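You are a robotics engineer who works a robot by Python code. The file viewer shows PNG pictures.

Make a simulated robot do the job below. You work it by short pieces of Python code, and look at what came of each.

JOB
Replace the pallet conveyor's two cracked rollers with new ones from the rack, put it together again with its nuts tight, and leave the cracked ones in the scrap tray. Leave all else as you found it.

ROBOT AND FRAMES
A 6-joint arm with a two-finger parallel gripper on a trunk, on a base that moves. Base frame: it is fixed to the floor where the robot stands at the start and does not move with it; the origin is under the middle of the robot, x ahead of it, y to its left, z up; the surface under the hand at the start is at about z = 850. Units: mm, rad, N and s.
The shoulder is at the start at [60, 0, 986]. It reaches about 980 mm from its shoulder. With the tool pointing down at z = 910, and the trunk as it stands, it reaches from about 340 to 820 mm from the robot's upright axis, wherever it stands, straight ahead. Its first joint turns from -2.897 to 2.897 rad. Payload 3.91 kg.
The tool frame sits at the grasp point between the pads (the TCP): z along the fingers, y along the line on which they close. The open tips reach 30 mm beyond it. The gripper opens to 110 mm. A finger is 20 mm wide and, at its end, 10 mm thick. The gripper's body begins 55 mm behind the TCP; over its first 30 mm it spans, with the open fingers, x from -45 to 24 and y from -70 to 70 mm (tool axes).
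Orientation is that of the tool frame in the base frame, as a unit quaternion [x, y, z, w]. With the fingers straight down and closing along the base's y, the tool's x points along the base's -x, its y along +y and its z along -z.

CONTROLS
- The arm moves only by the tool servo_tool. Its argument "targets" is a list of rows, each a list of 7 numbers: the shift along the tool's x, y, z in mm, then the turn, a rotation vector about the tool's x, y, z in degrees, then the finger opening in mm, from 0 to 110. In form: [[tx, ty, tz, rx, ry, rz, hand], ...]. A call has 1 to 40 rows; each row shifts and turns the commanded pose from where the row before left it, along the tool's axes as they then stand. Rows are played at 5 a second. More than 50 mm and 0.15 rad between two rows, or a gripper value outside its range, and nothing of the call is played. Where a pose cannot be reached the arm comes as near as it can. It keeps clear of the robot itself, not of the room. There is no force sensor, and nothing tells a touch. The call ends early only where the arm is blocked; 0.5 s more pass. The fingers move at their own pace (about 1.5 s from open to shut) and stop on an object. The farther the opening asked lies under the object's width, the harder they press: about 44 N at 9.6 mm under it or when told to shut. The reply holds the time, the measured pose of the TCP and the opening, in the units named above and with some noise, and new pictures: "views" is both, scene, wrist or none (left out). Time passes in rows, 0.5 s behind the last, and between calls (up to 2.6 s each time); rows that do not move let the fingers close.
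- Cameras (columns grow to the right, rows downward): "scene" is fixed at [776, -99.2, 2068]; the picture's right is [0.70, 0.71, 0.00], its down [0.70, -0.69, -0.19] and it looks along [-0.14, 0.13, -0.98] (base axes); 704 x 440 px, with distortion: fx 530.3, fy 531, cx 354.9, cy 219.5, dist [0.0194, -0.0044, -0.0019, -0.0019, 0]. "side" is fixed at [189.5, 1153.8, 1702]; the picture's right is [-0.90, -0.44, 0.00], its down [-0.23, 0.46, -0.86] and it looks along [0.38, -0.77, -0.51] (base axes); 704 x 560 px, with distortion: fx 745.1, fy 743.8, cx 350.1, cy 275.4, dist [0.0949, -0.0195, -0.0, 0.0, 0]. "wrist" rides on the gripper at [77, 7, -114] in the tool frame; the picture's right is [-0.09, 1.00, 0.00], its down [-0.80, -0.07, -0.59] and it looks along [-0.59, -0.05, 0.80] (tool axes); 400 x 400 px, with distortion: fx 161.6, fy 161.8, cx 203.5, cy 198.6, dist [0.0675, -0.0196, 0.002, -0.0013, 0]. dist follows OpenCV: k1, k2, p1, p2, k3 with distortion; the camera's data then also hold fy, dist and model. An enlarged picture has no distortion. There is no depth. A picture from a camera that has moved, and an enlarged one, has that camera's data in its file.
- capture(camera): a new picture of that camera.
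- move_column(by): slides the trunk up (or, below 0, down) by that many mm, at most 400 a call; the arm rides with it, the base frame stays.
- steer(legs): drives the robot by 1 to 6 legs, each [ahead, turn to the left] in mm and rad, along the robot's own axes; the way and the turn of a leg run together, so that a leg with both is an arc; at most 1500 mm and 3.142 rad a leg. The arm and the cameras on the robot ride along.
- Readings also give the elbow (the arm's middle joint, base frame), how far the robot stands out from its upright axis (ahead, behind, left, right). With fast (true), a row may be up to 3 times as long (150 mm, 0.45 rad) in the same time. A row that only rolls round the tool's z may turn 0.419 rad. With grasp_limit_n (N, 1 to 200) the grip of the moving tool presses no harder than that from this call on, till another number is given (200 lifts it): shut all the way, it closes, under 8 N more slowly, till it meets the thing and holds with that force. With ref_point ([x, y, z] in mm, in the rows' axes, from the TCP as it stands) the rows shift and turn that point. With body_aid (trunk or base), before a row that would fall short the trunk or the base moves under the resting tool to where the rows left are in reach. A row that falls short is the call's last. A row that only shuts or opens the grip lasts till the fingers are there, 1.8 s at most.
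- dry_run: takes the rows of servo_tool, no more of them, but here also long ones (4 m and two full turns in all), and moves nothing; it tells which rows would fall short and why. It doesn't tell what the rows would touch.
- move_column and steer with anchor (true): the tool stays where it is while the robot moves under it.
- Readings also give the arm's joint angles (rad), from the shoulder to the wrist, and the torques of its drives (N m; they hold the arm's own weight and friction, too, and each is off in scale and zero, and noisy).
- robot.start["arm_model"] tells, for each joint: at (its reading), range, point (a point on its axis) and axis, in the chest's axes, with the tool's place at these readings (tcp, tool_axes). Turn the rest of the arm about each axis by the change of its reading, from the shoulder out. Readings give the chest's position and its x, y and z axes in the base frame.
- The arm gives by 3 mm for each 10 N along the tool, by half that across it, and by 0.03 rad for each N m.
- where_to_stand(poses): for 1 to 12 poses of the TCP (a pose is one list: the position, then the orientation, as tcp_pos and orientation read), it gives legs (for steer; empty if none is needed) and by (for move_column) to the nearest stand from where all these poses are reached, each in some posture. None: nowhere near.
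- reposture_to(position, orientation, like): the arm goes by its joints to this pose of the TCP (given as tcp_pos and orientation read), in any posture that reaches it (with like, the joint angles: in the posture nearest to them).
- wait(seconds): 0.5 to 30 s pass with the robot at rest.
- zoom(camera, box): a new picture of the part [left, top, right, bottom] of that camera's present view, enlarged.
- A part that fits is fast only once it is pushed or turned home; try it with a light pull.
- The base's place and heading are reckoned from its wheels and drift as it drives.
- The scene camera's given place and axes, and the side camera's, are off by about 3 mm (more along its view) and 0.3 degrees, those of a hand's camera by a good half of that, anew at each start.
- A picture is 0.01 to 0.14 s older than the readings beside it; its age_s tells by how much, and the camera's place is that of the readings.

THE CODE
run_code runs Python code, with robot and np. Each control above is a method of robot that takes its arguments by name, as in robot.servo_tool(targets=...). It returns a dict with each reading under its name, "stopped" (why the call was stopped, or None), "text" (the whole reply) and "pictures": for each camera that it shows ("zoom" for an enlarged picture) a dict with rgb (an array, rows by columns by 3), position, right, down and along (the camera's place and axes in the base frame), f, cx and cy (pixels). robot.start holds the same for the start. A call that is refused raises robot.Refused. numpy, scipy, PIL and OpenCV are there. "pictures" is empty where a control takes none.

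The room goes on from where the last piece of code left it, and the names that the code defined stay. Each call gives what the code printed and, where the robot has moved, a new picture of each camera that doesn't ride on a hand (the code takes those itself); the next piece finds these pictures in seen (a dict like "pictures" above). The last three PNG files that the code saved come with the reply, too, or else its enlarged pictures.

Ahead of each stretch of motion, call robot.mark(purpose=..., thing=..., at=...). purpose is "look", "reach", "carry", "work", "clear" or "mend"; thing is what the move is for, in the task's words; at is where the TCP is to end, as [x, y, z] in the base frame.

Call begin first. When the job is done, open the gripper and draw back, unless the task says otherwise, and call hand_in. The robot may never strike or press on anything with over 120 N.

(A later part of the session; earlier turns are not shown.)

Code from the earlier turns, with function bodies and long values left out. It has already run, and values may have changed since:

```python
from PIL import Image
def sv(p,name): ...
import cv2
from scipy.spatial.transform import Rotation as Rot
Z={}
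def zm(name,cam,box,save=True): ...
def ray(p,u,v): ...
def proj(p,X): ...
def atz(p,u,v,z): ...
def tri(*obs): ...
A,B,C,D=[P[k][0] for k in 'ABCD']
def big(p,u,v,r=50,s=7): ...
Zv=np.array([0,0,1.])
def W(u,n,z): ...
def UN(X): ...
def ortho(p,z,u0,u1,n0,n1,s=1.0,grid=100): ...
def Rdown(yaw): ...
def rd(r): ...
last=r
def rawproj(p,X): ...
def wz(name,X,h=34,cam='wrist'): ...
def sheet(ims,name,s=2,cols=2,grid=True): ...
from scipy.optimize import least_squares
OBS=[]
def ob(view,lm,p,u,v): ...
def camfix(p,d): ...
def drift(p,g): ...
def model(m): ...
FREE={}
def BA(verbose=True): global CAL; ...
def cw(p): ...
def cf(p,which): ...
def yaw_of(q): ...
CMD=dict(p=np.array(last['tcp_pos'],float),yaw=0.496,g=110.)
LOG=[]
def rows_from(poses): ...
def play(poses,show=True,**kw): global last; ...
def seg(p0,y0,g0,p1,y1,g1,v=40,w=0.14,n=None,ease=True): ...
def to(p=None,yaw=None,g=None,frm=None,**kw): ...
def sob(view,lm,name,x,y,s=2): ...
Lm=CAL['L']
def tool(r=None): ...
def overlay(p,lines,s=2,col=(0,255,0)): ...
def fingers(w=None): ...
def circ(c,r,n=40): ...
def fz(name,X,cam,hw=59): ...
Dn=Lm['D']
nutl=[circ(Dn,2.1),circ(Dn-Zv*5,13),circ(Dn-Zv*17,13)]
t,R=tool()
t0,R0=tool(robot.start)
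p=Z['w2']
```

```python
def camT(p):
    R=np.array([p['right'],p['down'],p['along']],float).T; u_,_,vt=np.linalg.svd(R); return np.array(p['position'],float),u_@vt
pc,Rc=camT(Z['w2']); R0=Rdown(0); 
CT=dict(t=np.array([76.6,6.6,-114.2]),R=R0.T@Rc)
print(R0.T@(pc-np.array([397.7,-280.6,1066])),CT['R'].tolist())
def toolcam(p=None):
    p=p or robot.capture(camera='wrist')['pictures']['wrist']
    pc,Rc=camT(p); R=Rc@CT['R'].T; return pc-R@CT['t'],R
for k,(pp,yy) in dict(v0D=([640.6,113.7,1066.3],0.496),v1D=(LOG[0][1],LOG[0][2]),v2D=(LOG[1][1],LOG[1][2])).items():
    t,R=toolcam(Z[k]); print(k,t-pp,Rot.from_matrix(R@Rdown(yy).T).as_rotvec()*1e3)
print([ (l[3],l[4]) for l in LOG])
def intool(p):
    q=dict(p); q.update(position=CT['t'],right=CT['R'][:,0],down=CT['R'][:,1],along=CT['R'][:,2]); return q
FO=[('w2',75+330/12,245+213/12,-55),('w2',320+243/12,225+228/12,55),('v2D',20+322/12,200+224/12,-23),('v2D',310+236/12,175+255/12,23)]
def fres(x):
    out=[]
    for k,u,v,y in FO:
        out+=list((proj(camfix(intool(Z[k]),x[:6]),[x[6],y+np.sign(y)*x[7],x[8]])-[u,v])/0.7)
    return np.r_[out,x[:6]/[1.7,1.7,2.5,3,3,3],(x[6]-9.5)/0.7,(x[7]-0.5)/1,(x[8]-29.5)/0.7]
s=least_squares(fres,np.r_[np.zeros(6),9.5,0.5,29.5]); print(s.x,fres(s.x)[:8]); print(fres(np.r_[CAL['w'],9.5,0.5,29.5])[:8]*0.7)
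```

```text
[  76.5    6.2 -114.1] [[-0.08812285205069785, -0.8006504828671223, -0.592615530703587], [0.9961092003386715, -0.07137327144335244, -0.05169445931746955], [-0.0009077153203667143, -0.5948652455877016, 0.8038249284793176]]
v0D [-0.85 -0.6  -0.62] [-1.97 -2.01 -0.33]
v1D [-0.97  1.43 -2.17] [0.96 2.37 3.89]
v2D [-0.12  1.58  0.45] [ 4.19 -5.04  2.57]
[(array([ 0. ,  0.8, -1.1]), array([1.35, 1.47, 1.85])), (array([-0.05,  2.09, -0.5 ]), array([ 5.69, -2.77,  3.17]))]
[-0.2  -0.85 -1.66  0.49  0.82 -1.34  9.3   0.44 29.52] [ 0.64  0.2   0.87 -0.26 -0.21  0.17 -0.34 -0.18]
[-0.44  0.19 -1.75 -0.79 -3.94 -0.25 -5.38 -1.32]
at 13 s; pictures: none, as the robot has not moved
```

```python
def BA(verbose=True):
    global CAL
    views=sorted({o[0] for o in OBS}-{'scene','side'}); fl=sorted(FREE)
    def un(x):
        i=33+6*len(views)
        return dict(m=x[:9],scene=x[9:15],side=x[15:21],w=x[21:27],g=x[27:30],fg=x[30:33],v={k:x[33+6*j:39+6*j] for j,k in enumerate(views)},f={k:x[i+3*j:i+3+3*j] for j,k in enumerate(fl)})
    def res(x,det=False):
        s=un(x); Lm=model(s['m'])[0]; Lm.update(s['f']); out=[]
        for view,lm,p,u,v in OBS:
            q=drift(camfix(p,s[view]),s['g']) if view in('scene','side') else camfix(camfix(p,s['w']),s['v'][view])
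            out+=list((proj(q,Lm[lm])-[u,v])/0.7)
        for k,u,v,y in FO:
            out+=list((proj(camfix(intool(Z[k]),s['w']),[s['fg'][0],y+np.sign(y)*s['fg'][1],s['fg'][2]])-[u,v])/1.0)
        if det: return np.array(out).reshape(-1,2)*0.7
        out+=list(s['scene']/[3,3,5,5,5,5])+list(s['side']/[3,3,5,5,5,5])+list(s['w']/[1.8,1.8,2.5,3.5,3.5,3.5])+list(s['g']/[15,15,30])+list((s['fg']-[9.5,.5,29.5])/[.7,1,.7])
        for k in views: out+=list(s['v'][k]/[.7,.7,.7,2,2,2])
        out+=[(s['m'][4]-175)/0.3,(s['m'][5]-55)/0.2]
        return np.array(out)
    x0=np.r_[(A+B+C+D)/4,0,175,55,222,105,74,np.zeros(21),9.5,.5,29.5,np.zeros(6*len(views)),np.array([FREE[k] for k in fl]).ravel()]
    s=least_squares(res,x0); CAL=un(s.x); sd=un(np.sqrt(np.diag(np.linalg.inv(s.jac.T@s.jac))))
    CAL['L'],CAL['c'],CAL['u'],CAL['n'],CAL['t']=model(CAL['m']); CAL['L'].update(CAL['f'])
    if verbose:
        print('cost',2*s.cost,'nobs',len(OBS),'maxres',np.abs(res(s.x,True)).max())
        for k in('m','w','fg'): print(k,CAL[k],'+-',sd[k])
        print({k:CAL['L'][k] for k in 'ABCD'})
        for k in fl: print(k,CAL['L'][k],sd['f'][k])
BA(); Lm=CAL['L']; Dn=Lm['D']
def ct(name):  # calibrated hand camera in the tool frame
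    return camfix(intool(Z[name]),CAL['w'])
def attoolz(name,u,v,z):
    return atz(ct(name),u,v,z)
print('stud in tool',attoolz('v2D',196,217.8,985-Dn[2]))
play(to([Dn[0]+0.2,Dn[1]-1.2,Dn[2]+14.5],None,40,v=15))
def grip_view(name):
    return zm(name,'wrist',[170,145,238,213],False)
grip_view('v3D')
nutl=[circ(Dn,2.1),circ(Dn-Zv*4,13),circ(Dn-Zv*14,13)]
Image.fromarray(overlay(fz('x',Dn+Zv*10,'side'),fingers()+nutl)).save('a.png')
sheet([Z['v3D']],'b.png'); print(proj(ct('v3D'),[0,0,14.5]))
```

```text
cost 22.387496736261546 nobs 21 maxres 0.7839503380736232
m [620.75 114.64 938.51  -6.3  175.    54.96 222.15 104.81  75.69] +- [0.56 0.52 1.22 2.88 0.25 0.11 0.37 0.21 0.35]
w [-0.43 -0.56 -2.54  1.94  2.02  0.58] +- [0.32 0.68 1.01 1.75 2.   2.14]
fg [ 9.46  0.57 29.46] +- [0.51 0.22 0.67]
{'A': array([625.95, 298.  , 938.51]), 'B': array([729.85, 262.1 , 938.51]), 'C': array([511.65, -32.81, 938.51]), 'D': array([615.55, -68.71, 938.51])}
stud in tool [-0.87  0.78 46.49]
t 14.4 cmd [615.75 -69.91 953.01] yaw -195.0 err [-0.85 -0.29 -1.21] mrad [ 5.95 -0.78  3.17] w 40.1 q7 2.81 tau [0.62, -13.99, -0.6, -7.09, 0.02, -0.12, -0.01] 
[197.88 227.26]
at 14 s; pictures: scene, side, a.png, b.png
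```

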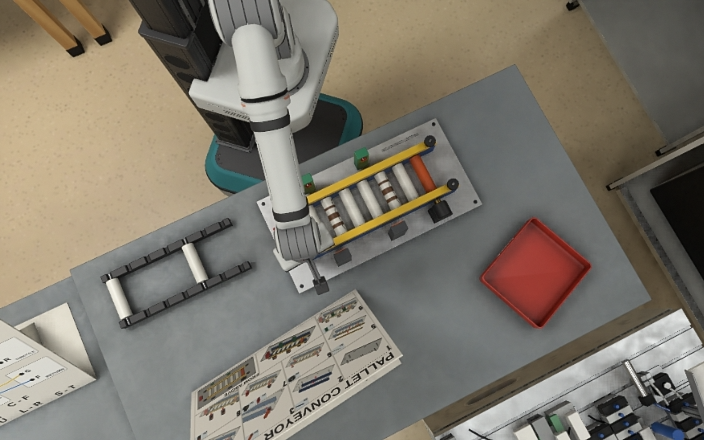

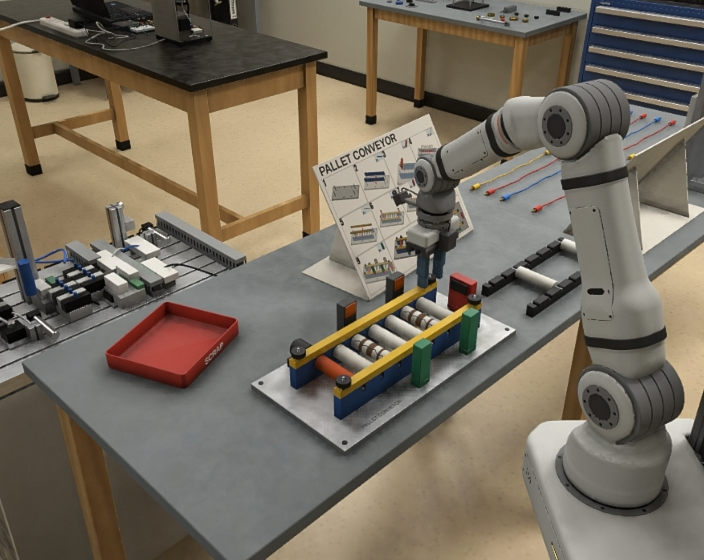

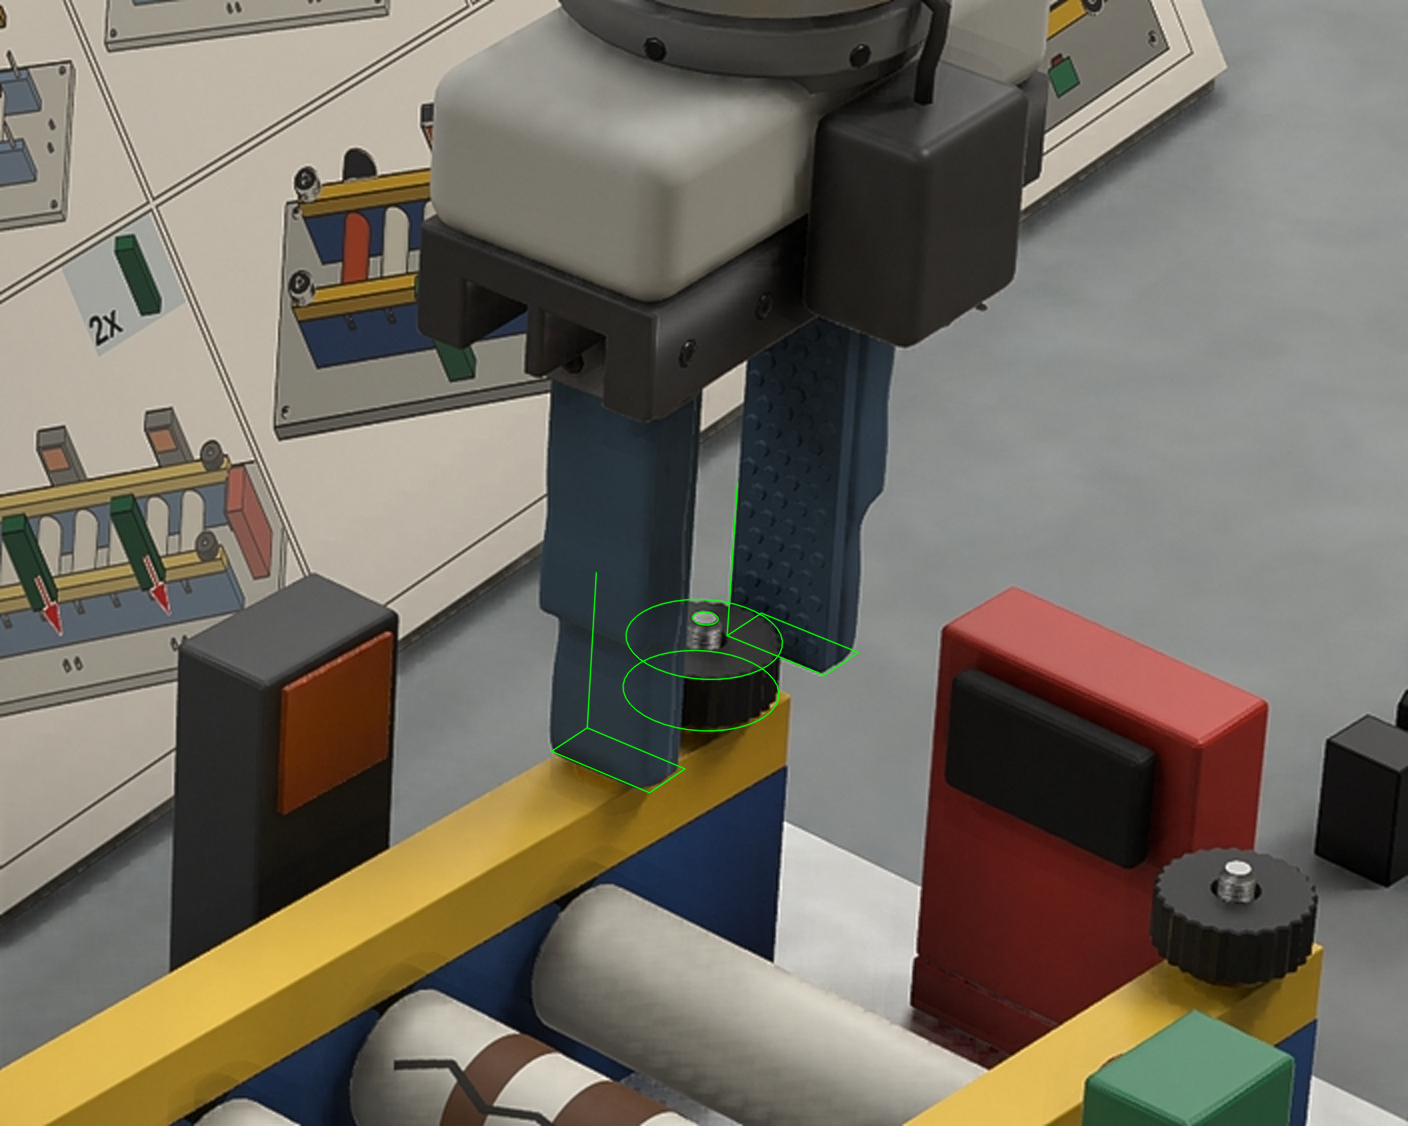

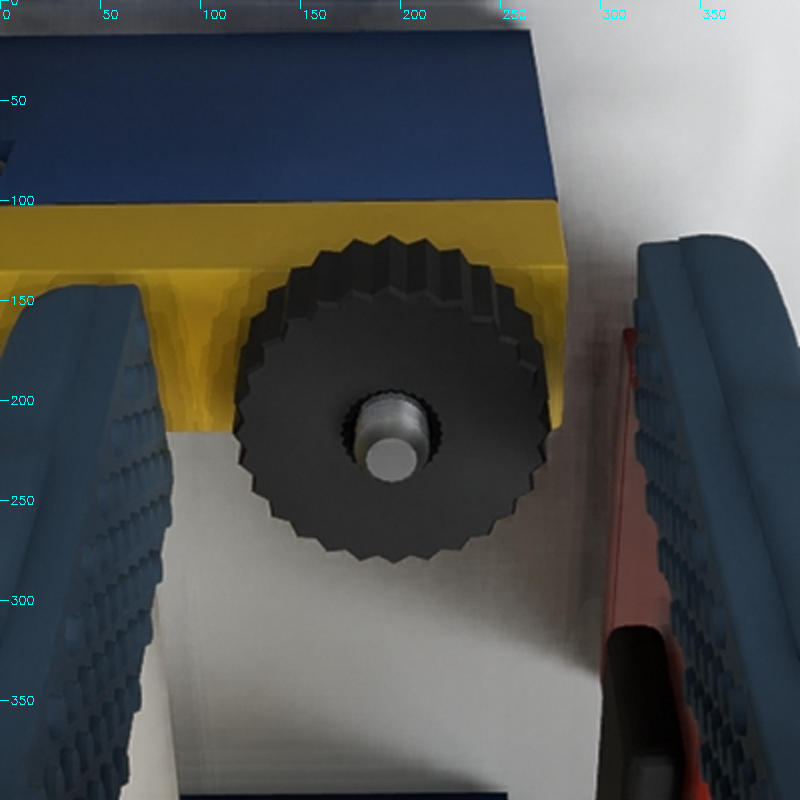

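```python
robot.mark(purpose='work',thing='nut',at=[615.7,-69.9,954])
play([(CMD['p'].copy(),CMD['yaw'],0.)])
grip_view('v4D')
play(to(CMD['p']+[0,0.4,1.0],np.radians(-15),0,w=0.40))
grip_view('v5D')
sheet([Z['v4D'],Z['v5D']],'b.png')
Image.fromarray(overlay(fz('x',Dn+Zv*10,'side'),nutl)[400:900,400:1000]).save('a.png')
```

```text
t 15.2 cmd [615.75 -69.91 953.01] yaw -195.0 err [-0.75  0.01 -1.31] mrad [ 5.95 -0.78  3.17] w 24.7 q7 2.81 tau [1.4, -14.14, -0.68, -6.76, -0.04, -0.26, -0.03] 
t 17.8 cmd [615.75 -69.51 954.01] yaw -15.0 err [ 1.05  0.51 -0.71] mrad [0.26 1.98 3.17] w 24.7 q7 -0.323 tau [0.18, -15.0, -0.7, -6.54, 0.13, 0.55, -0.04]
at 18 s; pictures: scene, side, b.png, a.png
```

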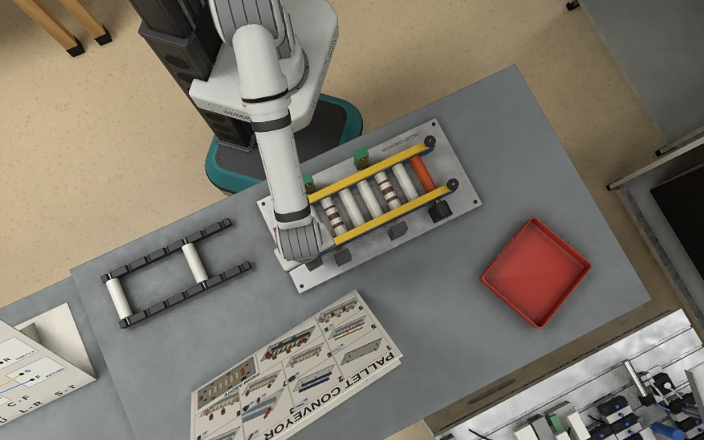

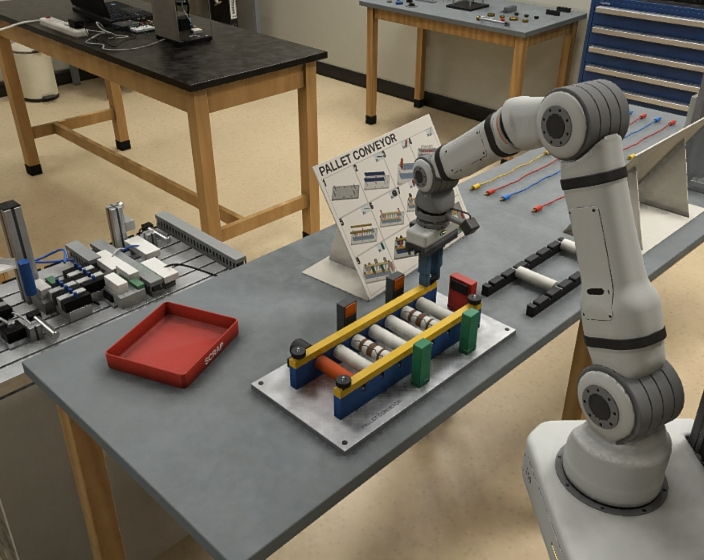

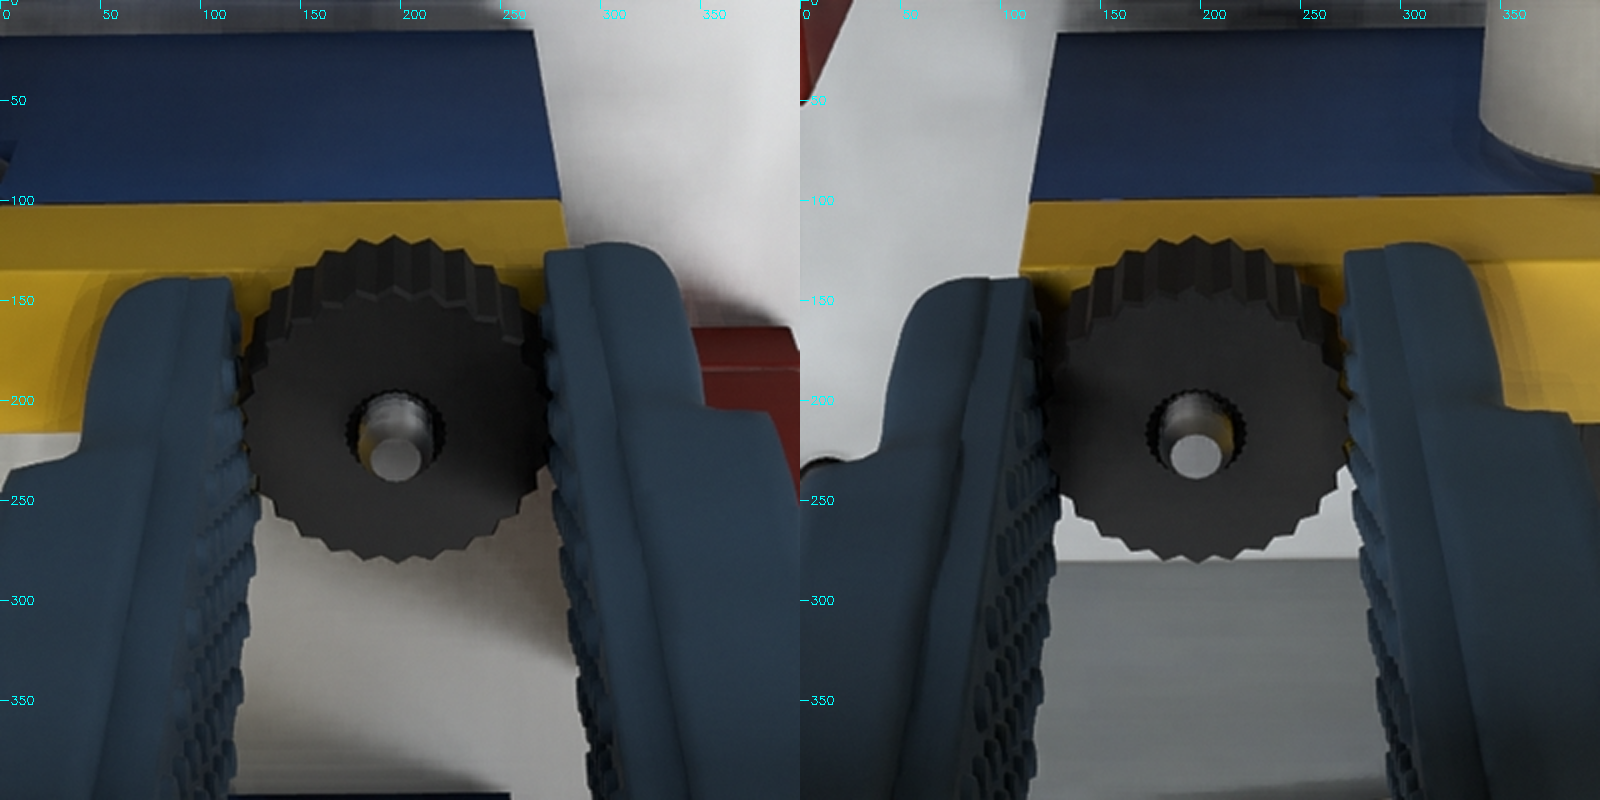

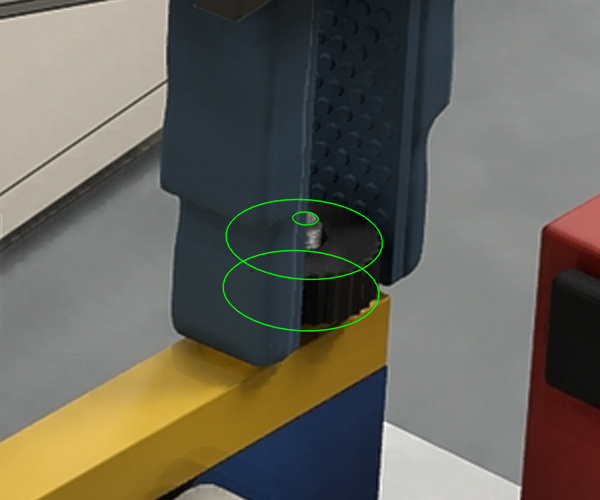

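```python
from scipy.ndimage import map_coordinates, gaussian_filter
def finddisc(name,u0,v0,r0=12.6,rng=8,asp=0.93,sign=1):
    g=gaussian_filter(np.asarray(Z[name]['rgb']).astype(float).mean(2),0.7)
    t=np.linspace(0,2*np.pi,48,endpoint=False); cs,sn=np.cos(t),np.sin(t)*asp
    def sc(u,v,r):
        a=map_coordinates(g,[v+(r-1.2)*sn,u+(r-1.2)*cs],order=1); b=map_coordinates(g,[v+(r+1.2)*sn,u+(r+1.2)*cs],order=1)
        return np.sqrt(np.abs(a-b)).mean() if sign==0 else (np.sign(a-b)*sign*np.sqrt(np.abs(a-b))).mean()
    best=max(((sc(u,v,r0),u,v) for u in np.arange(u0-rng,u0+rng+.1,1) for v in np.arange(v0-rng,v0+rng+.1,1)))
    _,u1,v1=best
    best=max(((sc(u,v,r),u,v,r) for u in np.arange(u1-1,u1+1.1,.25) for v in np.arange(v1-1,v1+1.1,.25) for r in (r0-.5,r0,r0+.5)))
    return np.array(best)
play(to(CMD['p']+[0,0,1.8],np.radians(132),0,w=0.40))
grip_view('v6D')
for k in('v3D','v4D','v5D','v6D'): print(k,finddisc(k,197,227))
sheet([Z['v5D'],Z['v6D']],'b.png')
Image.fromarray(overlay(fz('x',Dn+Zv*10,'side'),nutl)[400:900,400:1000]).save('a.png')
```

```text
t 20.0 cmd [615.75 -69.51 955.81] yaw 132.0 err [ 0.35  1.31 -2.61] mrad [ 1.01 -2.64  8.01] w 24.7 q7 -2.897 tau [0.49, -16.56, -0.76, -10.34, 0.03, -0.67, -0.09] 
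v3D [  6.69 195.25 229.5   12.1 ]
v4D [  5.08 197.5  229.5   12.1 ]
v5D [  7.9  197.5  227.75  12.1 ]
v6D [  2.55 197.75 226.    12.6 ]
at 20 s; pictures: scene, side, b.png, a.png
```

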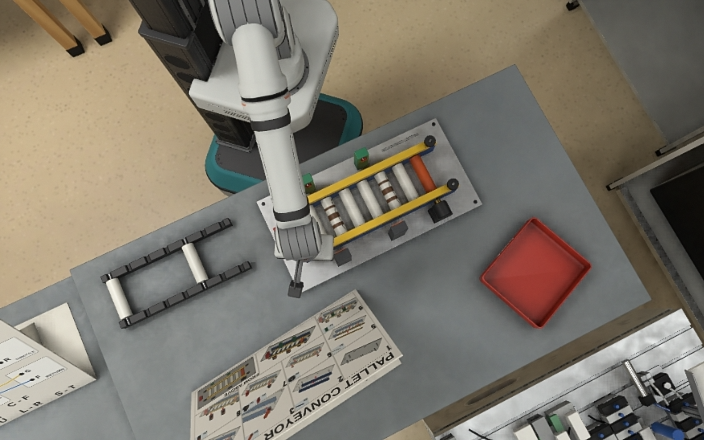

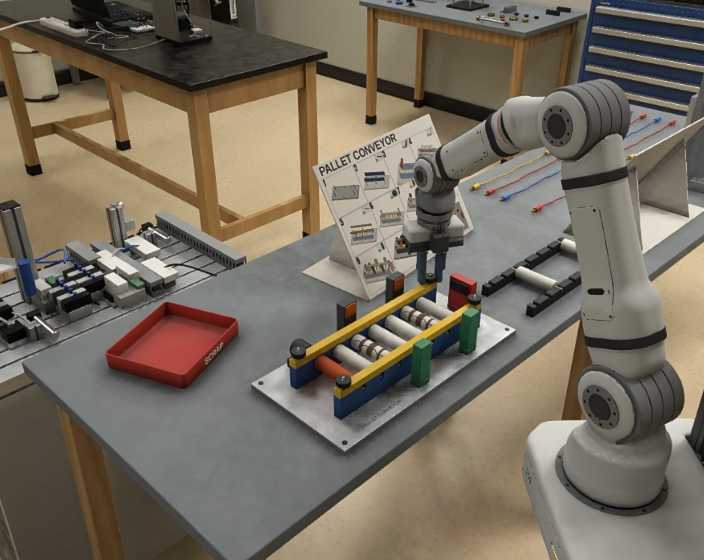

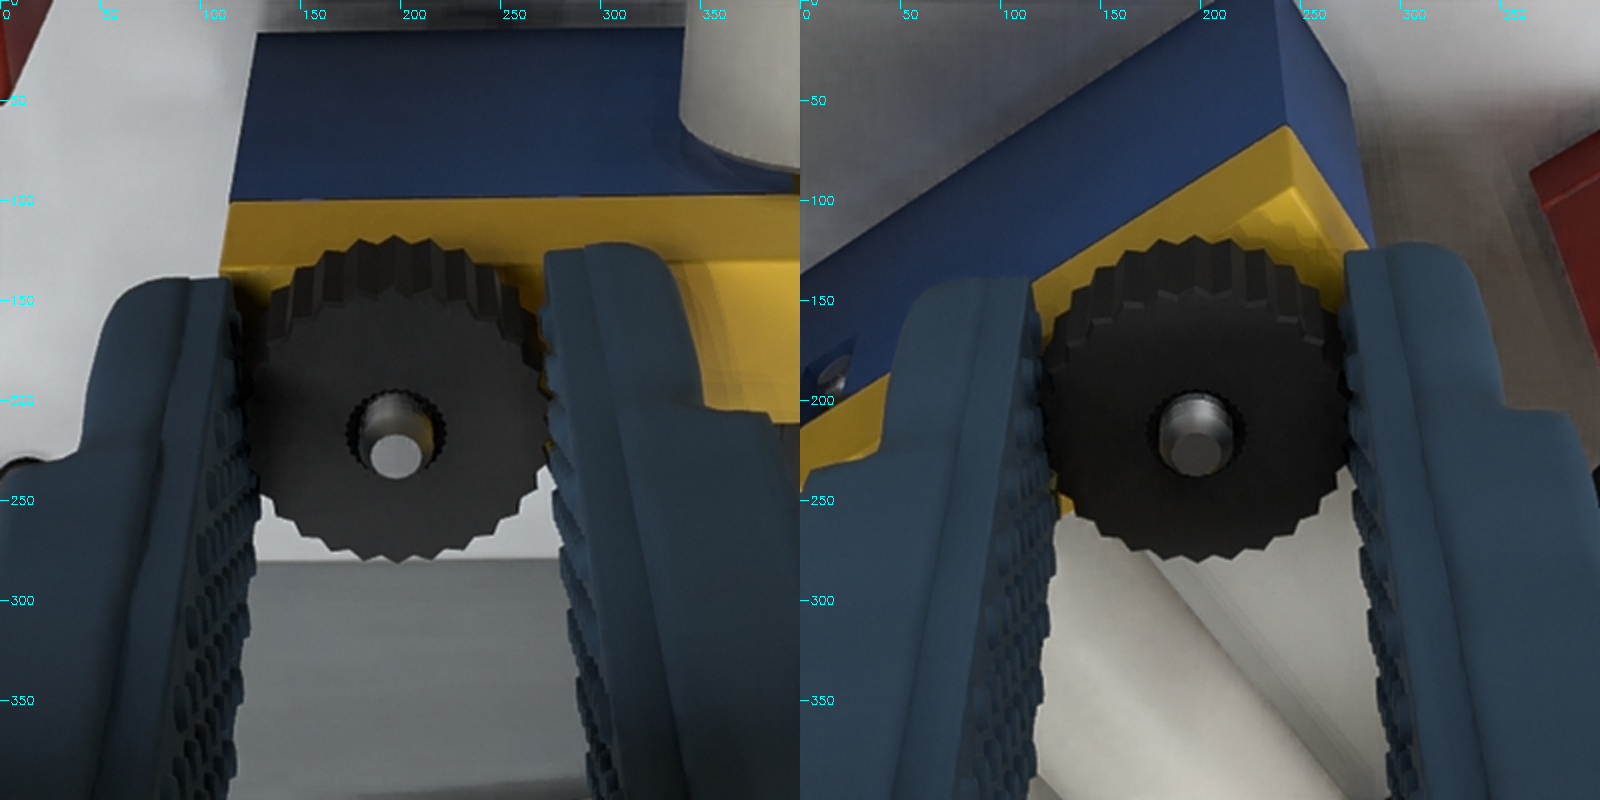

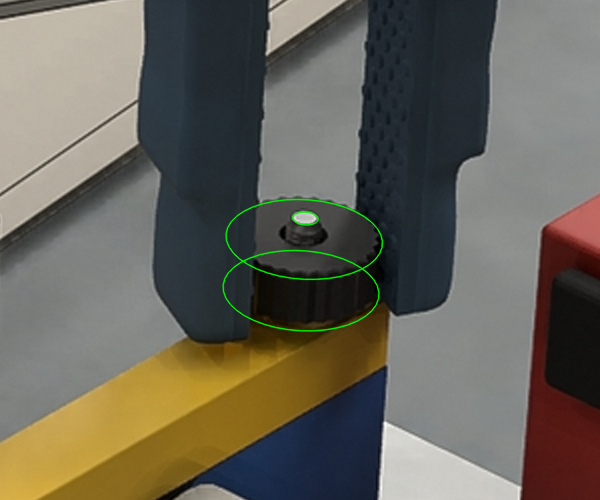

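```python
def roll(p0,y0,p1,y1,g,w=0.41):
    n=int(np.ceil(abs(y1-y0)/w+0.9)); st=np.ones(n); 
    if n>2: st[0]=st[-1]=0.55
    s=np.cumsum(st)/st.sum(); p0,p1=np.array(p0,float),np.array(p1,float)
    return [(p0+(p1-p0)*a,y0+(y1-y0)*a,g) for a in s]
def unscrew_stroke(xy,z,ycw,yccw,pull=2.0,name='v'):
    # z: grip height for this stroke
    p0=np.array([xy[0],xy[1],z]); cur=CMD['p'].copy(); y=CMD['yaw']
    po=[(p0,y,0.),(p0,y,37.)]+roll(p0,y,p0,ycw,37.)+[(p0,ycw,0.)]
    p1=p0+[0,0,(yccw-ycw)/2/np.pi+pull]
    po+=roll(p0,ycw,p1,yccw,0.)
    play(po); grip_view(name); d=finddisc(name,197,222,r0=12.1,rng=10,sign=0); print(name,d); return d
yD=(np.radians(-197),np.radians(132))
unscrew_stroke([615.6,-69.7],954.2,*yD,name='v7D')
sheet([Z['v6D'],Z['v7D']],'b.png')
Image.fromarray(overlay(fz('x',Dn+Zv*10,'side'),nutl)[400:900,400:1000]).save('a.png')
```

```text
t 28.2 cmd [615.6  -69.7  957.11] yaw 132.0 err [-0.3   1.1  -1.61] mrad [0.81 1.83 3.54] w 24.6 q7 -2.892 tau [1.8, -16.44, -0.75, -8.59, -0.26, -0.17, -0.01] 
v7D [  4.45 198.   222.    12.1 ]
at 28 s; pictures: scene, side, b.png, a.png
```

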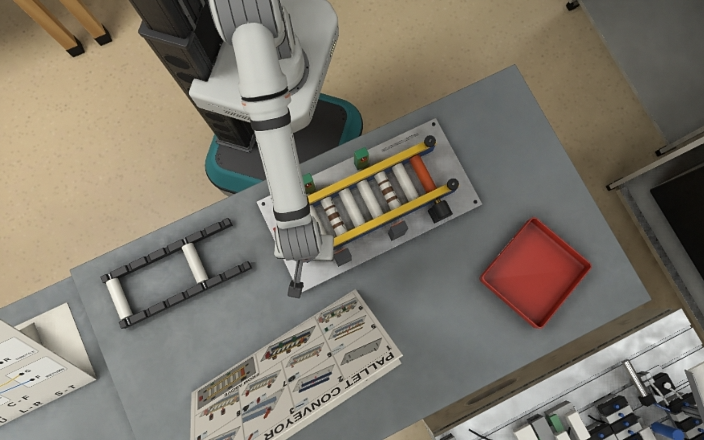

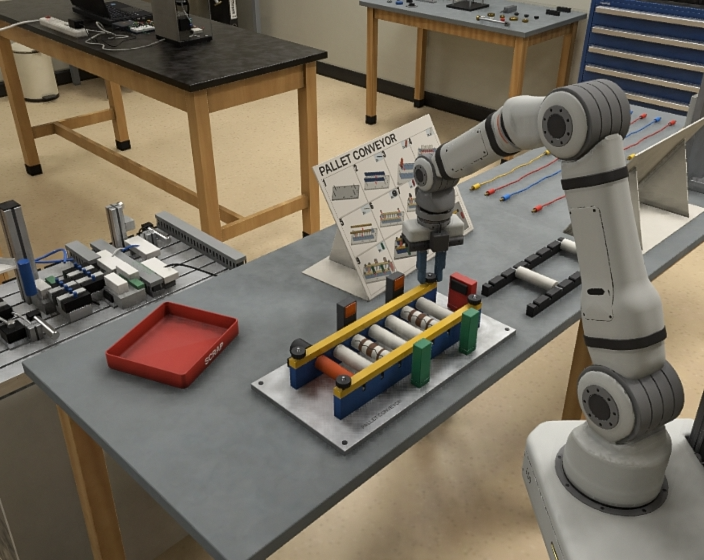

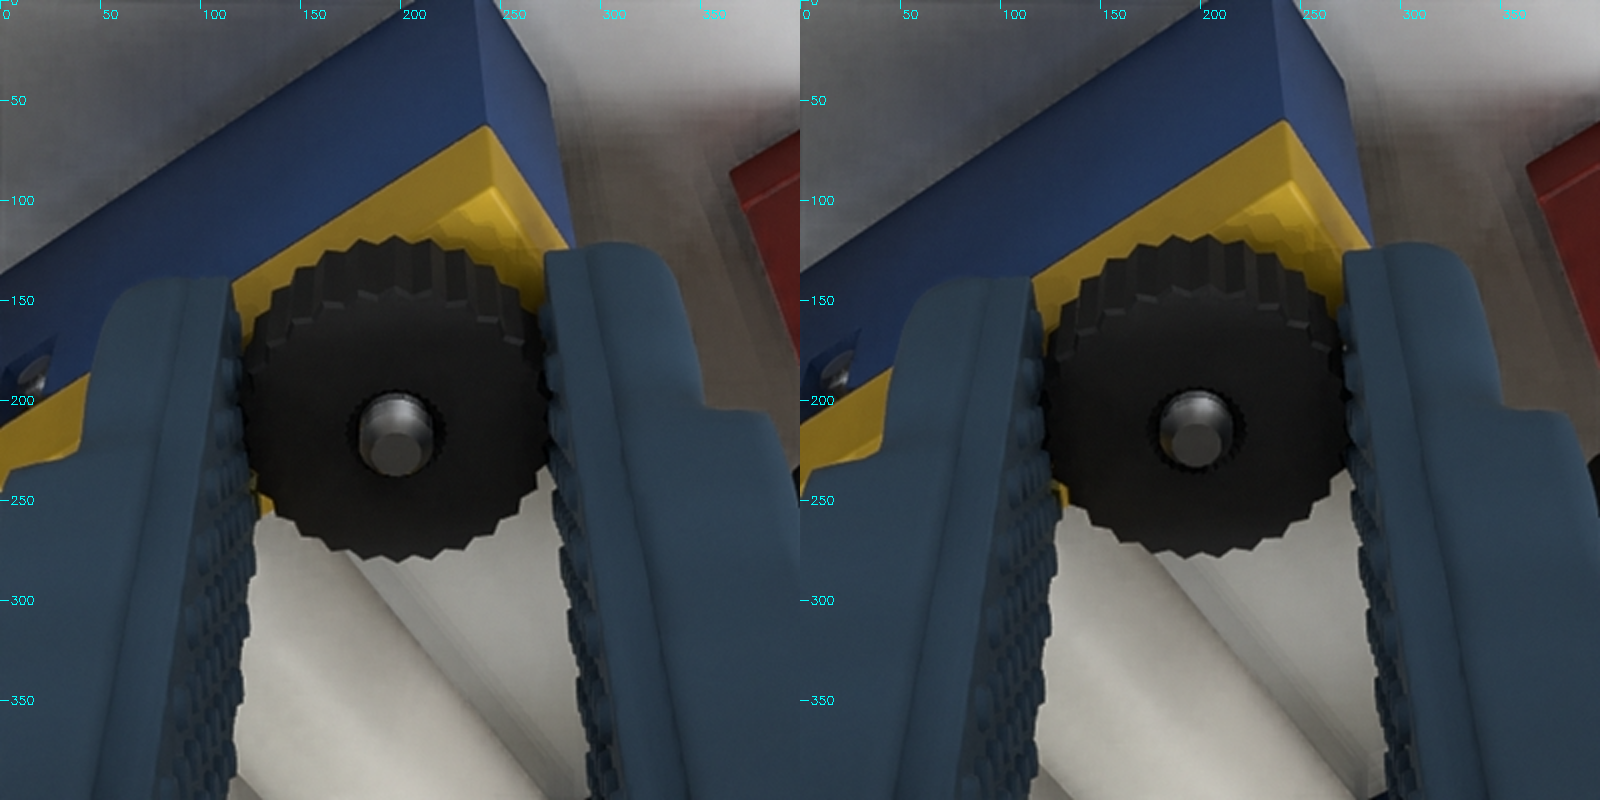

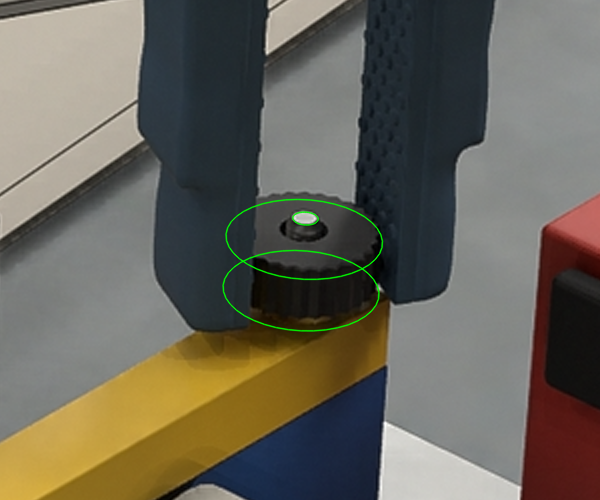

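```python
def shift(n0,n1,box):
    a=cv2.cvtColor(np.asarray(Z[n0]['rgb']),cv2.COLOR_RGB2LAB).astype(np.float32); b=cv2.cvtColor(np.asarray(Z[n1]['rgb']),cv2.COLOR_RGB2LAB).astype(np.float32)
    l,t,r,bt=box; T=a[t:bt,l:r]; m=cv2.matchTemplate(b,T,cv2.TM_CCOEFF_NORMED); _,mx,_,(x,y)=cv2.minMaxLoc(m)
    sub=lambda a,b,c: 0.5*(a-c)/(a-2*b+c)
    return np.array([x+sub(*m[y,x-1:x+2])-l,y+sub(*m[y-1:y+2,x])-t,mx])
print(shift('v6D','v7D',(205,45,270,100)))
prev='v7D'; nD=2
for i in range(3):
    nm='sD%d'%nD
    unscrew_stroke([615.6,-69.7],953.2+0.914*nD,*yD,name=nm); nD+=1
    sft=shift(prev,nm,(205,35,270,95)); print(nD,sft); prev=nm
    if sft[1]<-4.5 or abs(sft[0])>4: break
sheet([Z['v7D'],Z[nm]],'b.png')
Image.fromarray(overlay(fz('x',Dn+Zv*10,'side'),nutl)[400:900,400:1000]).save('a.png')
```

```text
[-0.91 -2.56  0.99]
t 36.1 cmd [615.6  -69.7  957.94] yaw 132.0 err [-0.1   0.8  -2.04] mrad [ 0.    0.   -0.93] w 24.5 q7 -2.887 tau [2.17, -16.65, -0.71, -8.9, -0.35, 0.07, -0.03] 
sD2 [  4.35 198.   223.    12.1 ]
3 [-0.16  1.34  1.  ]
t 44.3 cmd [615.6  -69.7  958.86] yaw 132.0 err [ 0.7   1.5  -3.06] mrad [ 1.83 -0.81  3.54] w 24.7 q7 -2.896 tau [1.77, -17.4, -0.76, -10.36, -0.5, -0.85, -0.06] 
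sD3 [  4.94 197.75 220.25  12.1 ]
4 [ 0.49 -2.5   0.99]
t 52.3 cmd [615.6  -69.7  959.77] yaw 132.0 err [ 0.3   0.2  -0.37] mrad [-3.45 -2.84 -2.75] w 24.7 q7 -2.889 tau [1.38, -14.42, -0.7, -6.12, -0.01, 0.27, 0.05] 
sD4 [  4.63 194.75 213.25  11.6 ]
5 [-4.27 -3.02  1.  ]
at 52 s; pictures: scene, side, b.png, a.png
```

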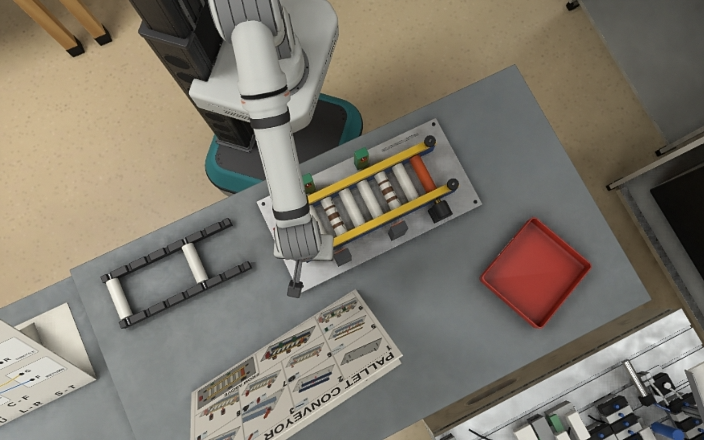

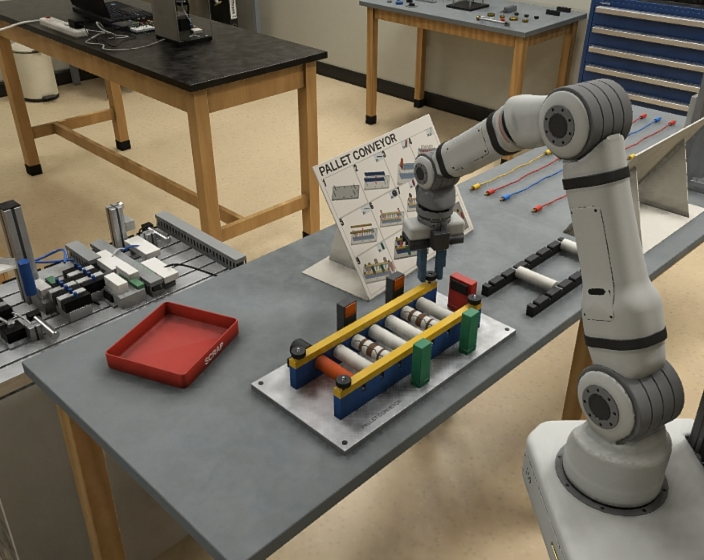

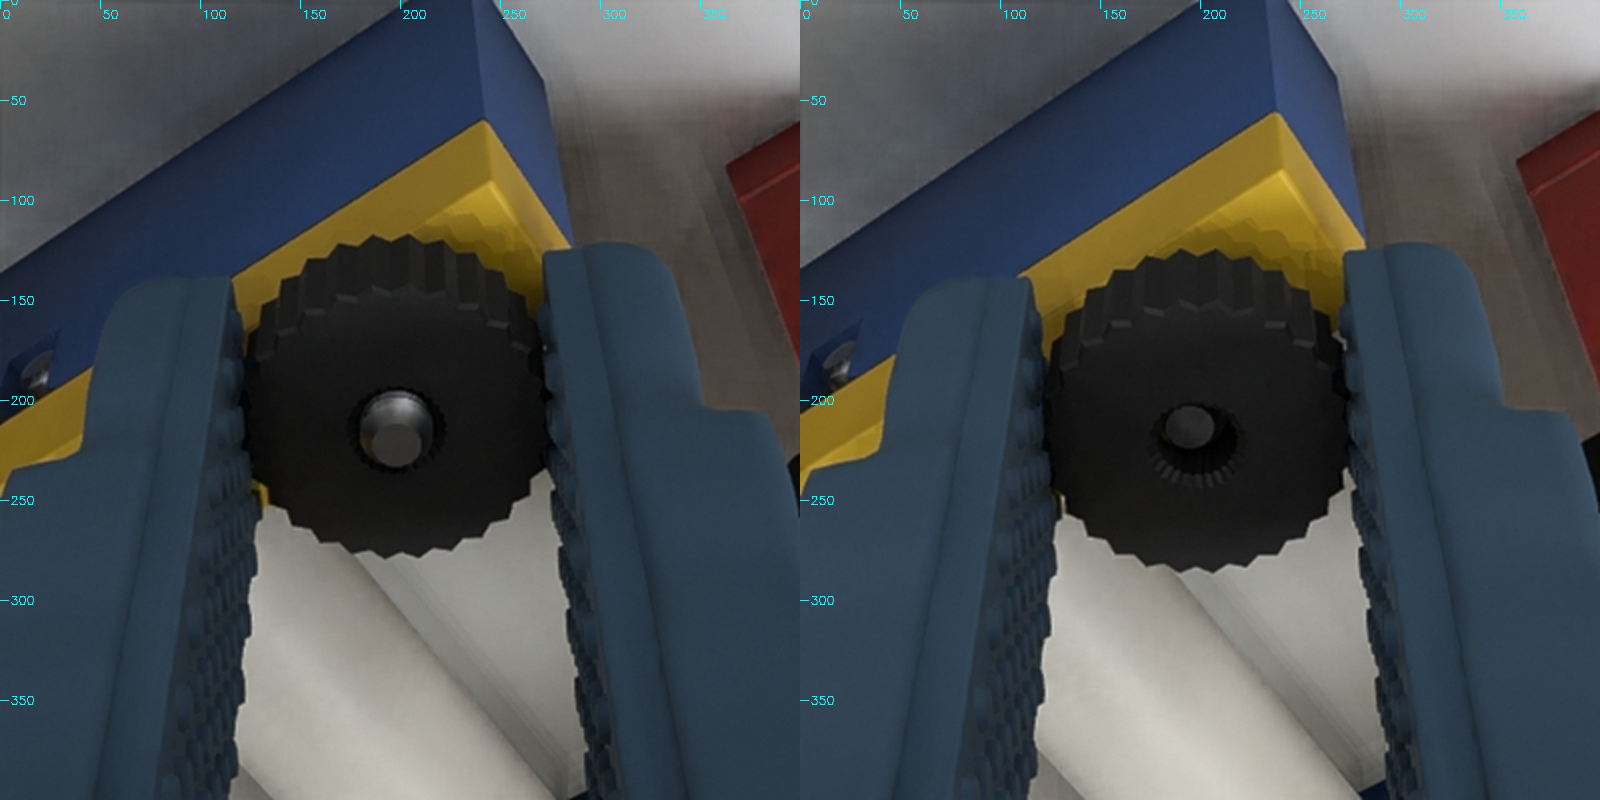

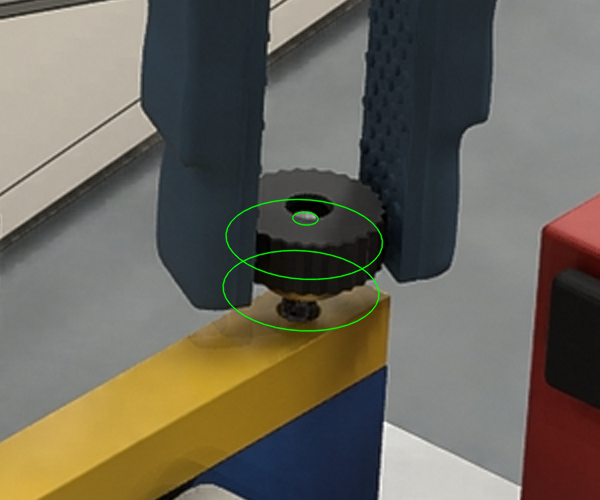

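```python
S=lambda k:cf(k,'scene'); Dd=lambda k:cf(k,'side')
def CF(X):
    d=np.asarray(X)-CAL['c']; return np.array([d@CAL['u'],d@CAL['n'],X[2]])
def CW(a,b,z):
    X=CAL['c']+CAL['u']*a+CAL['n']*b; X[2]=z; return X
for k,o in dict(rack_bot1=((S('rs'),457,86),(Dd('rd'),311,466)),rack_bot2=((S('rs'),564,322),(Dd('rd'),39,341)),rack_top1=((S('rs'),445,74),(Dd('rd'),318,405)),rack_top1b=((S('rs'),430,42),(Dd('rd'),358,422)),rack_top2=((S('rs'),552,314),(Dd('rd'),44,280)),
   plate=((S('s2'),87,77),(Dd('d2'),700,392)),railC=((S('s2'),198.5,112),(Dd('d2'),512,238)),railD=((S('s2'),296,321),(Dd('d2'),261,119)),post=((S('s3'),517,264),(Dd('d3'),190,189))).items():
    X,e=tri(*o); print(k,X,CF(X),e)
print(CF(atz(Dd('d2'),700,420,849)),CF(atz(Dd('d2'),700,392,861)))
Image.fromarray(np.hstack([big(Z['d2'],680,400,40,8),big(Z['x'],350,310,40,8)])).save('a.png')
for k in ('v4D','v7D','sD2','sD3','sD4'): print(k,finddisc(k,198,217,r0=24.5,rng=8,sign=-1,asp=0.97))
print(proj(ct('v4D'),[0,0,18]),proj(ct('v4D'),[0,0,16]))
```

```text
rack_bot1 [ 433.18 -146.07  849.2 ] [-307.67  -92.14  849.2 ] [0.18, 0.18]
rack_bot2 [ 537.21 -181.92  848.62] [-307.59   17.89  848.62] [0.0, 0.0]
rack_top1 [ 433.27 -145.17  873.68] [-306.79  -92.36  873.68] [0.5, 0.5]
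rack_top1b [ 419.02 -140.49  873.9 ] [-307.03 -107.35  873.9 ] [0.45, 0.45]
rack_top2 [ 536.94 -181.28  873.71] [-307.07   17.42  873.71] [0.6, 0.6]
plate [433.5  -68.5  860.55] [-234.25 -117.18  860.55] [0.21, 0.21]
railC [499.58 -44.47 919.44] [-189.96  -62.57  919.44] [0.24, 0.24]
railD [603.95 -80.77 919.51] [-190.19   47.94  919.51] [0.2, 0.2]
post [711.69 125.08 948.09] [ 39.56  82.54 948.09] [2.36, 2.36]
[-234.57 -118.26  849.  ] [-233.48 -117.39  861.  ]
v4D [  2.41 197.25 217.75  25.  ]
v7D [  2.5  198.   214.75  24.  ]
sD2 [  1.73 198.5  219.    24.  ]
sD3 [  1.61 197.25 220.75  25.  ]
sD4 [  1.51 197.25 223.75  24.5 ]
[197.79 216.03] [197.84 222.4 ]
at 52 s; pictures: a.png
```

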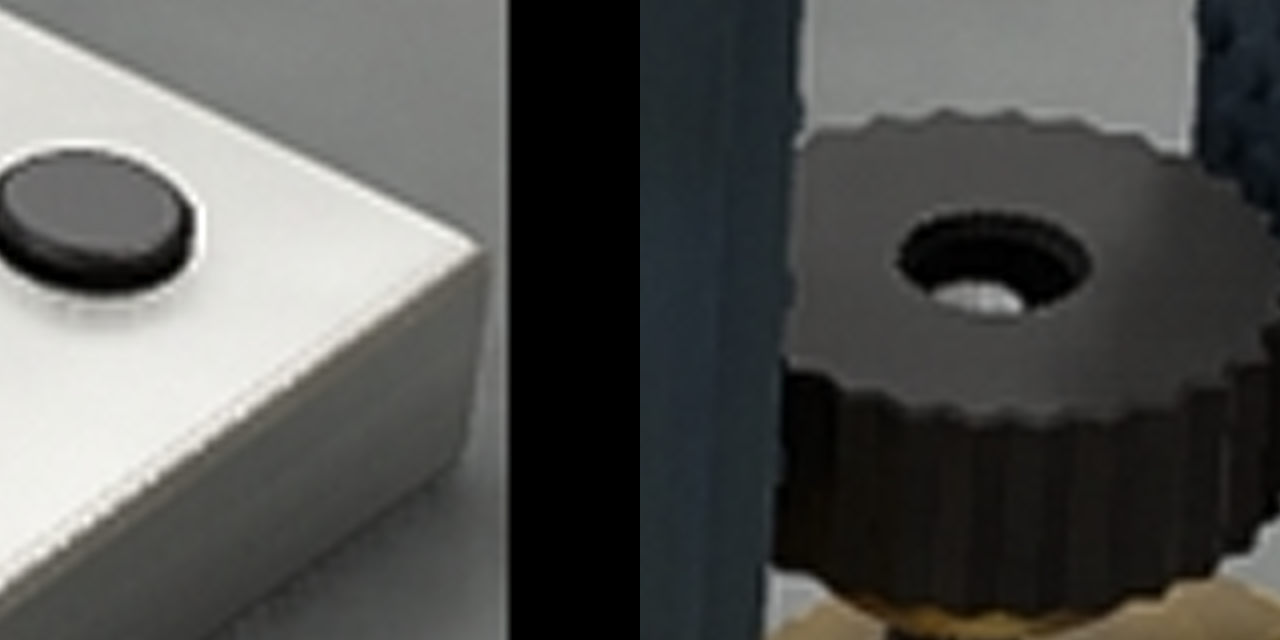

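```python
def path(wps,yaw=None,g=None,v=45,blend=30,yrange=(0.1,0.9),vend=None,vstart=None,gat=0.0,w=0.40,acc=16):
    """smooth path through waypoints from the commanded pose; rows every 0.2 s"""
    pts=[CMD['p'].copy()]+[np.array(x,float) for x in wps]; Q=[pts[0]]
    for i in range(1,len(pts)-1):
        a,b,c=pts[i-1],pts[i],pts[i+1]; bl=blend[i-1] if hasattr(blend,'__len__') else blend
        la,lc=np.linalg.norm(b-a),np.linalg.norm(c-b)
        p0=b+(a-b)/la*min(bl,la*0.5); p2=b+(c-b)/lc*min(bl,lc*0.5)
        for t in np.linspace(0,1,12): Q.append((1-t)**2*p0+2*t*(1-t)*b+t*t*p2)
    Q.append(pts[-1]); Q=np.array(Q); s=np.r_[0,np.cumsum(np.linalg.norm(np.diff(Q,axis=0),axis=1))]; Lt=s[-1]
    y0=CMD['yaw']; y1=y0 if yaw is None else yaw; g0=CMD['g']; g1=g0 if g is None else g
    ya,yb=[x*Lt if 0<=x<=1 else (x if x>1 else Lt+x) for x in yrange]
    def yf(x):
        t=np.clip((x-ya)/(yb-ya),0,1); return y0+(y1-y0)*(0.6*t+0.4*(3*t*t-2*t**3))
    ss=np.linspace(0,Lt,800); ds=ss[1]
    vv=np.minimum(v,w/np.maximum(np.abs(np.gradient(yf(ss),ds)),1e-9))
    vv[0]=min(vv[0],6); vv[-1]=min(vv[-1],3)
    if vstart: vv=np.where(ss<vstart[0],np.minimum(vv,vstart[1]),vv)
    if vend: vv=np.where(ss>Lt-vend[0],np.minimum(vv,vend[1]),vv)
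    for i in range(1,800): vv[i]=min(vv[i],np.sqrt(vv[i-1]**2+2*acc*ds))
    for i in range(798,-1,-1): vv[i]=min(vv[i],np.sqrt(vv[i+1]**2+2*acc*ds))
    T=np.r_[0,np.cumsum(ds/((vv[1:]+vv[:-1])/2))]; n=int(np.ceil(T[-1])); sx=np.interp(np.arange(1,n+1)/n*T[-1],T,ss)
    return [(np.array([np.interp(x,s,Q[:,k]) for k in range(3)]),float(yf(x)),g1 if x>=(gat*Lt if gat<=1 else gat) else g0) for x in sx]
CH=CAL['t']; YN=CH-np.pi/2     # yaw with the camera toward the robot, fingers closing along the conveyor
SPOT={'D':CW(25,182,0),'C':CW(95,182,0),'B':CW(315,45,0),'A':CW(315,-45,0)}
def at(X,z): return np.array([X[0],X[1],z],float)
robot.mark(purpose='carry',thing='nut',at=at(SPOT['D'],882.5).tolist())
po=path([at(CMD['p'],1012),at(SPOT['D'],1012),at(SPOT['D'],882.6)],yaw=YN,yrange=(30,-110),vstart=(18,10),vend=(10,6),blend=[25,50])
print(len(po)); d=robot.dry_run(targets=rows_from(po)); print(d['text'])
play(po)
grip_view('pD'); sheet([Z['pD']],'b.png')
Image.fromarray(overlay(fz('x',at(SPOT['D'],870),'side'),fingers()+[circ(at(SPOT['D'],849),7),circ(at(SPOT['D'],864),13)])).save('a.png')
```

```text
15
every row is in reach
Traceback (most recent call last):
  File "code23", line 29, in <module>
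    play(po)
    ~~~~^^^^
  File "code11", line 65, in play
    r=robot.servo_tool(targets=rows_from(ch),**kw); last=r
Refused: row 4 steps farther than a row can; nothing moved
at 52 s; pictures: scene, side
```

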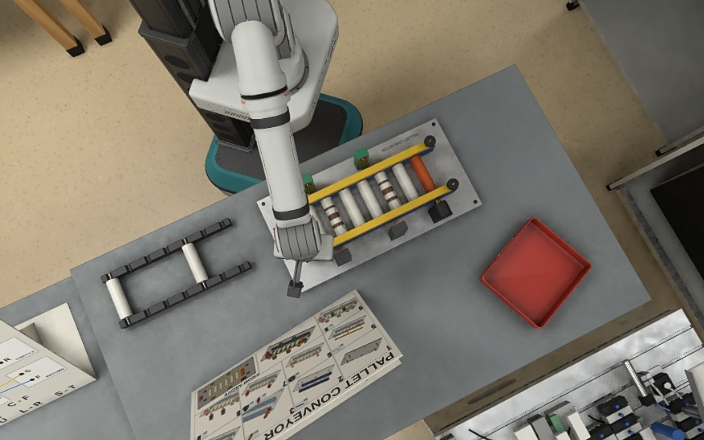

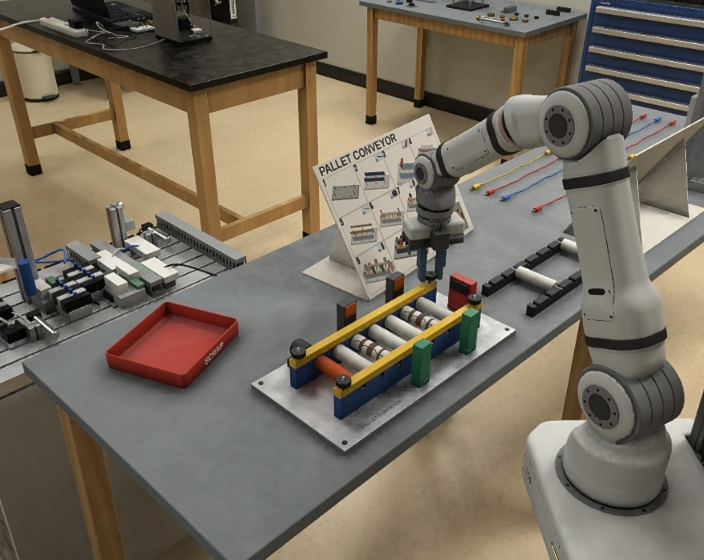

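```python
path.__defaults__=tuple(0.145 if x==0.40 else x for x in path.__defaults__)
po=path([at(CMD['p'],1012),at(SPOT['D'],1012),at(SPOT['D'],882.6)],yaw=YN,yrange=(30,-90),vstart=(18,10),vend=(10,6),blend=[25,50])
print(len(po))
play(po)
grip_view('pD'); sheet([Z['pD']],'b.png')
Image.fromarray(overlay(fz('x',at(SPOT['D'],870),'side'),fingers()+[circ(at(SPOT['D'],849),7),circ(at(SPOT['D'],864),13)])).save('a.png')
```

```text
26
t 57.9 cmd [800.94  78.84 882.6 ] yaw -19.1 err [0.96 0.86 0.3 ] mrad [ 1.97 -0.33  1.06] w 24.7 q7 0.129 tau [0.24, -19.44, -0.74, -7.37, 0.01, -0.14, 0.03]
at 58 s; pictures: scene, side, b.png, a.png
```

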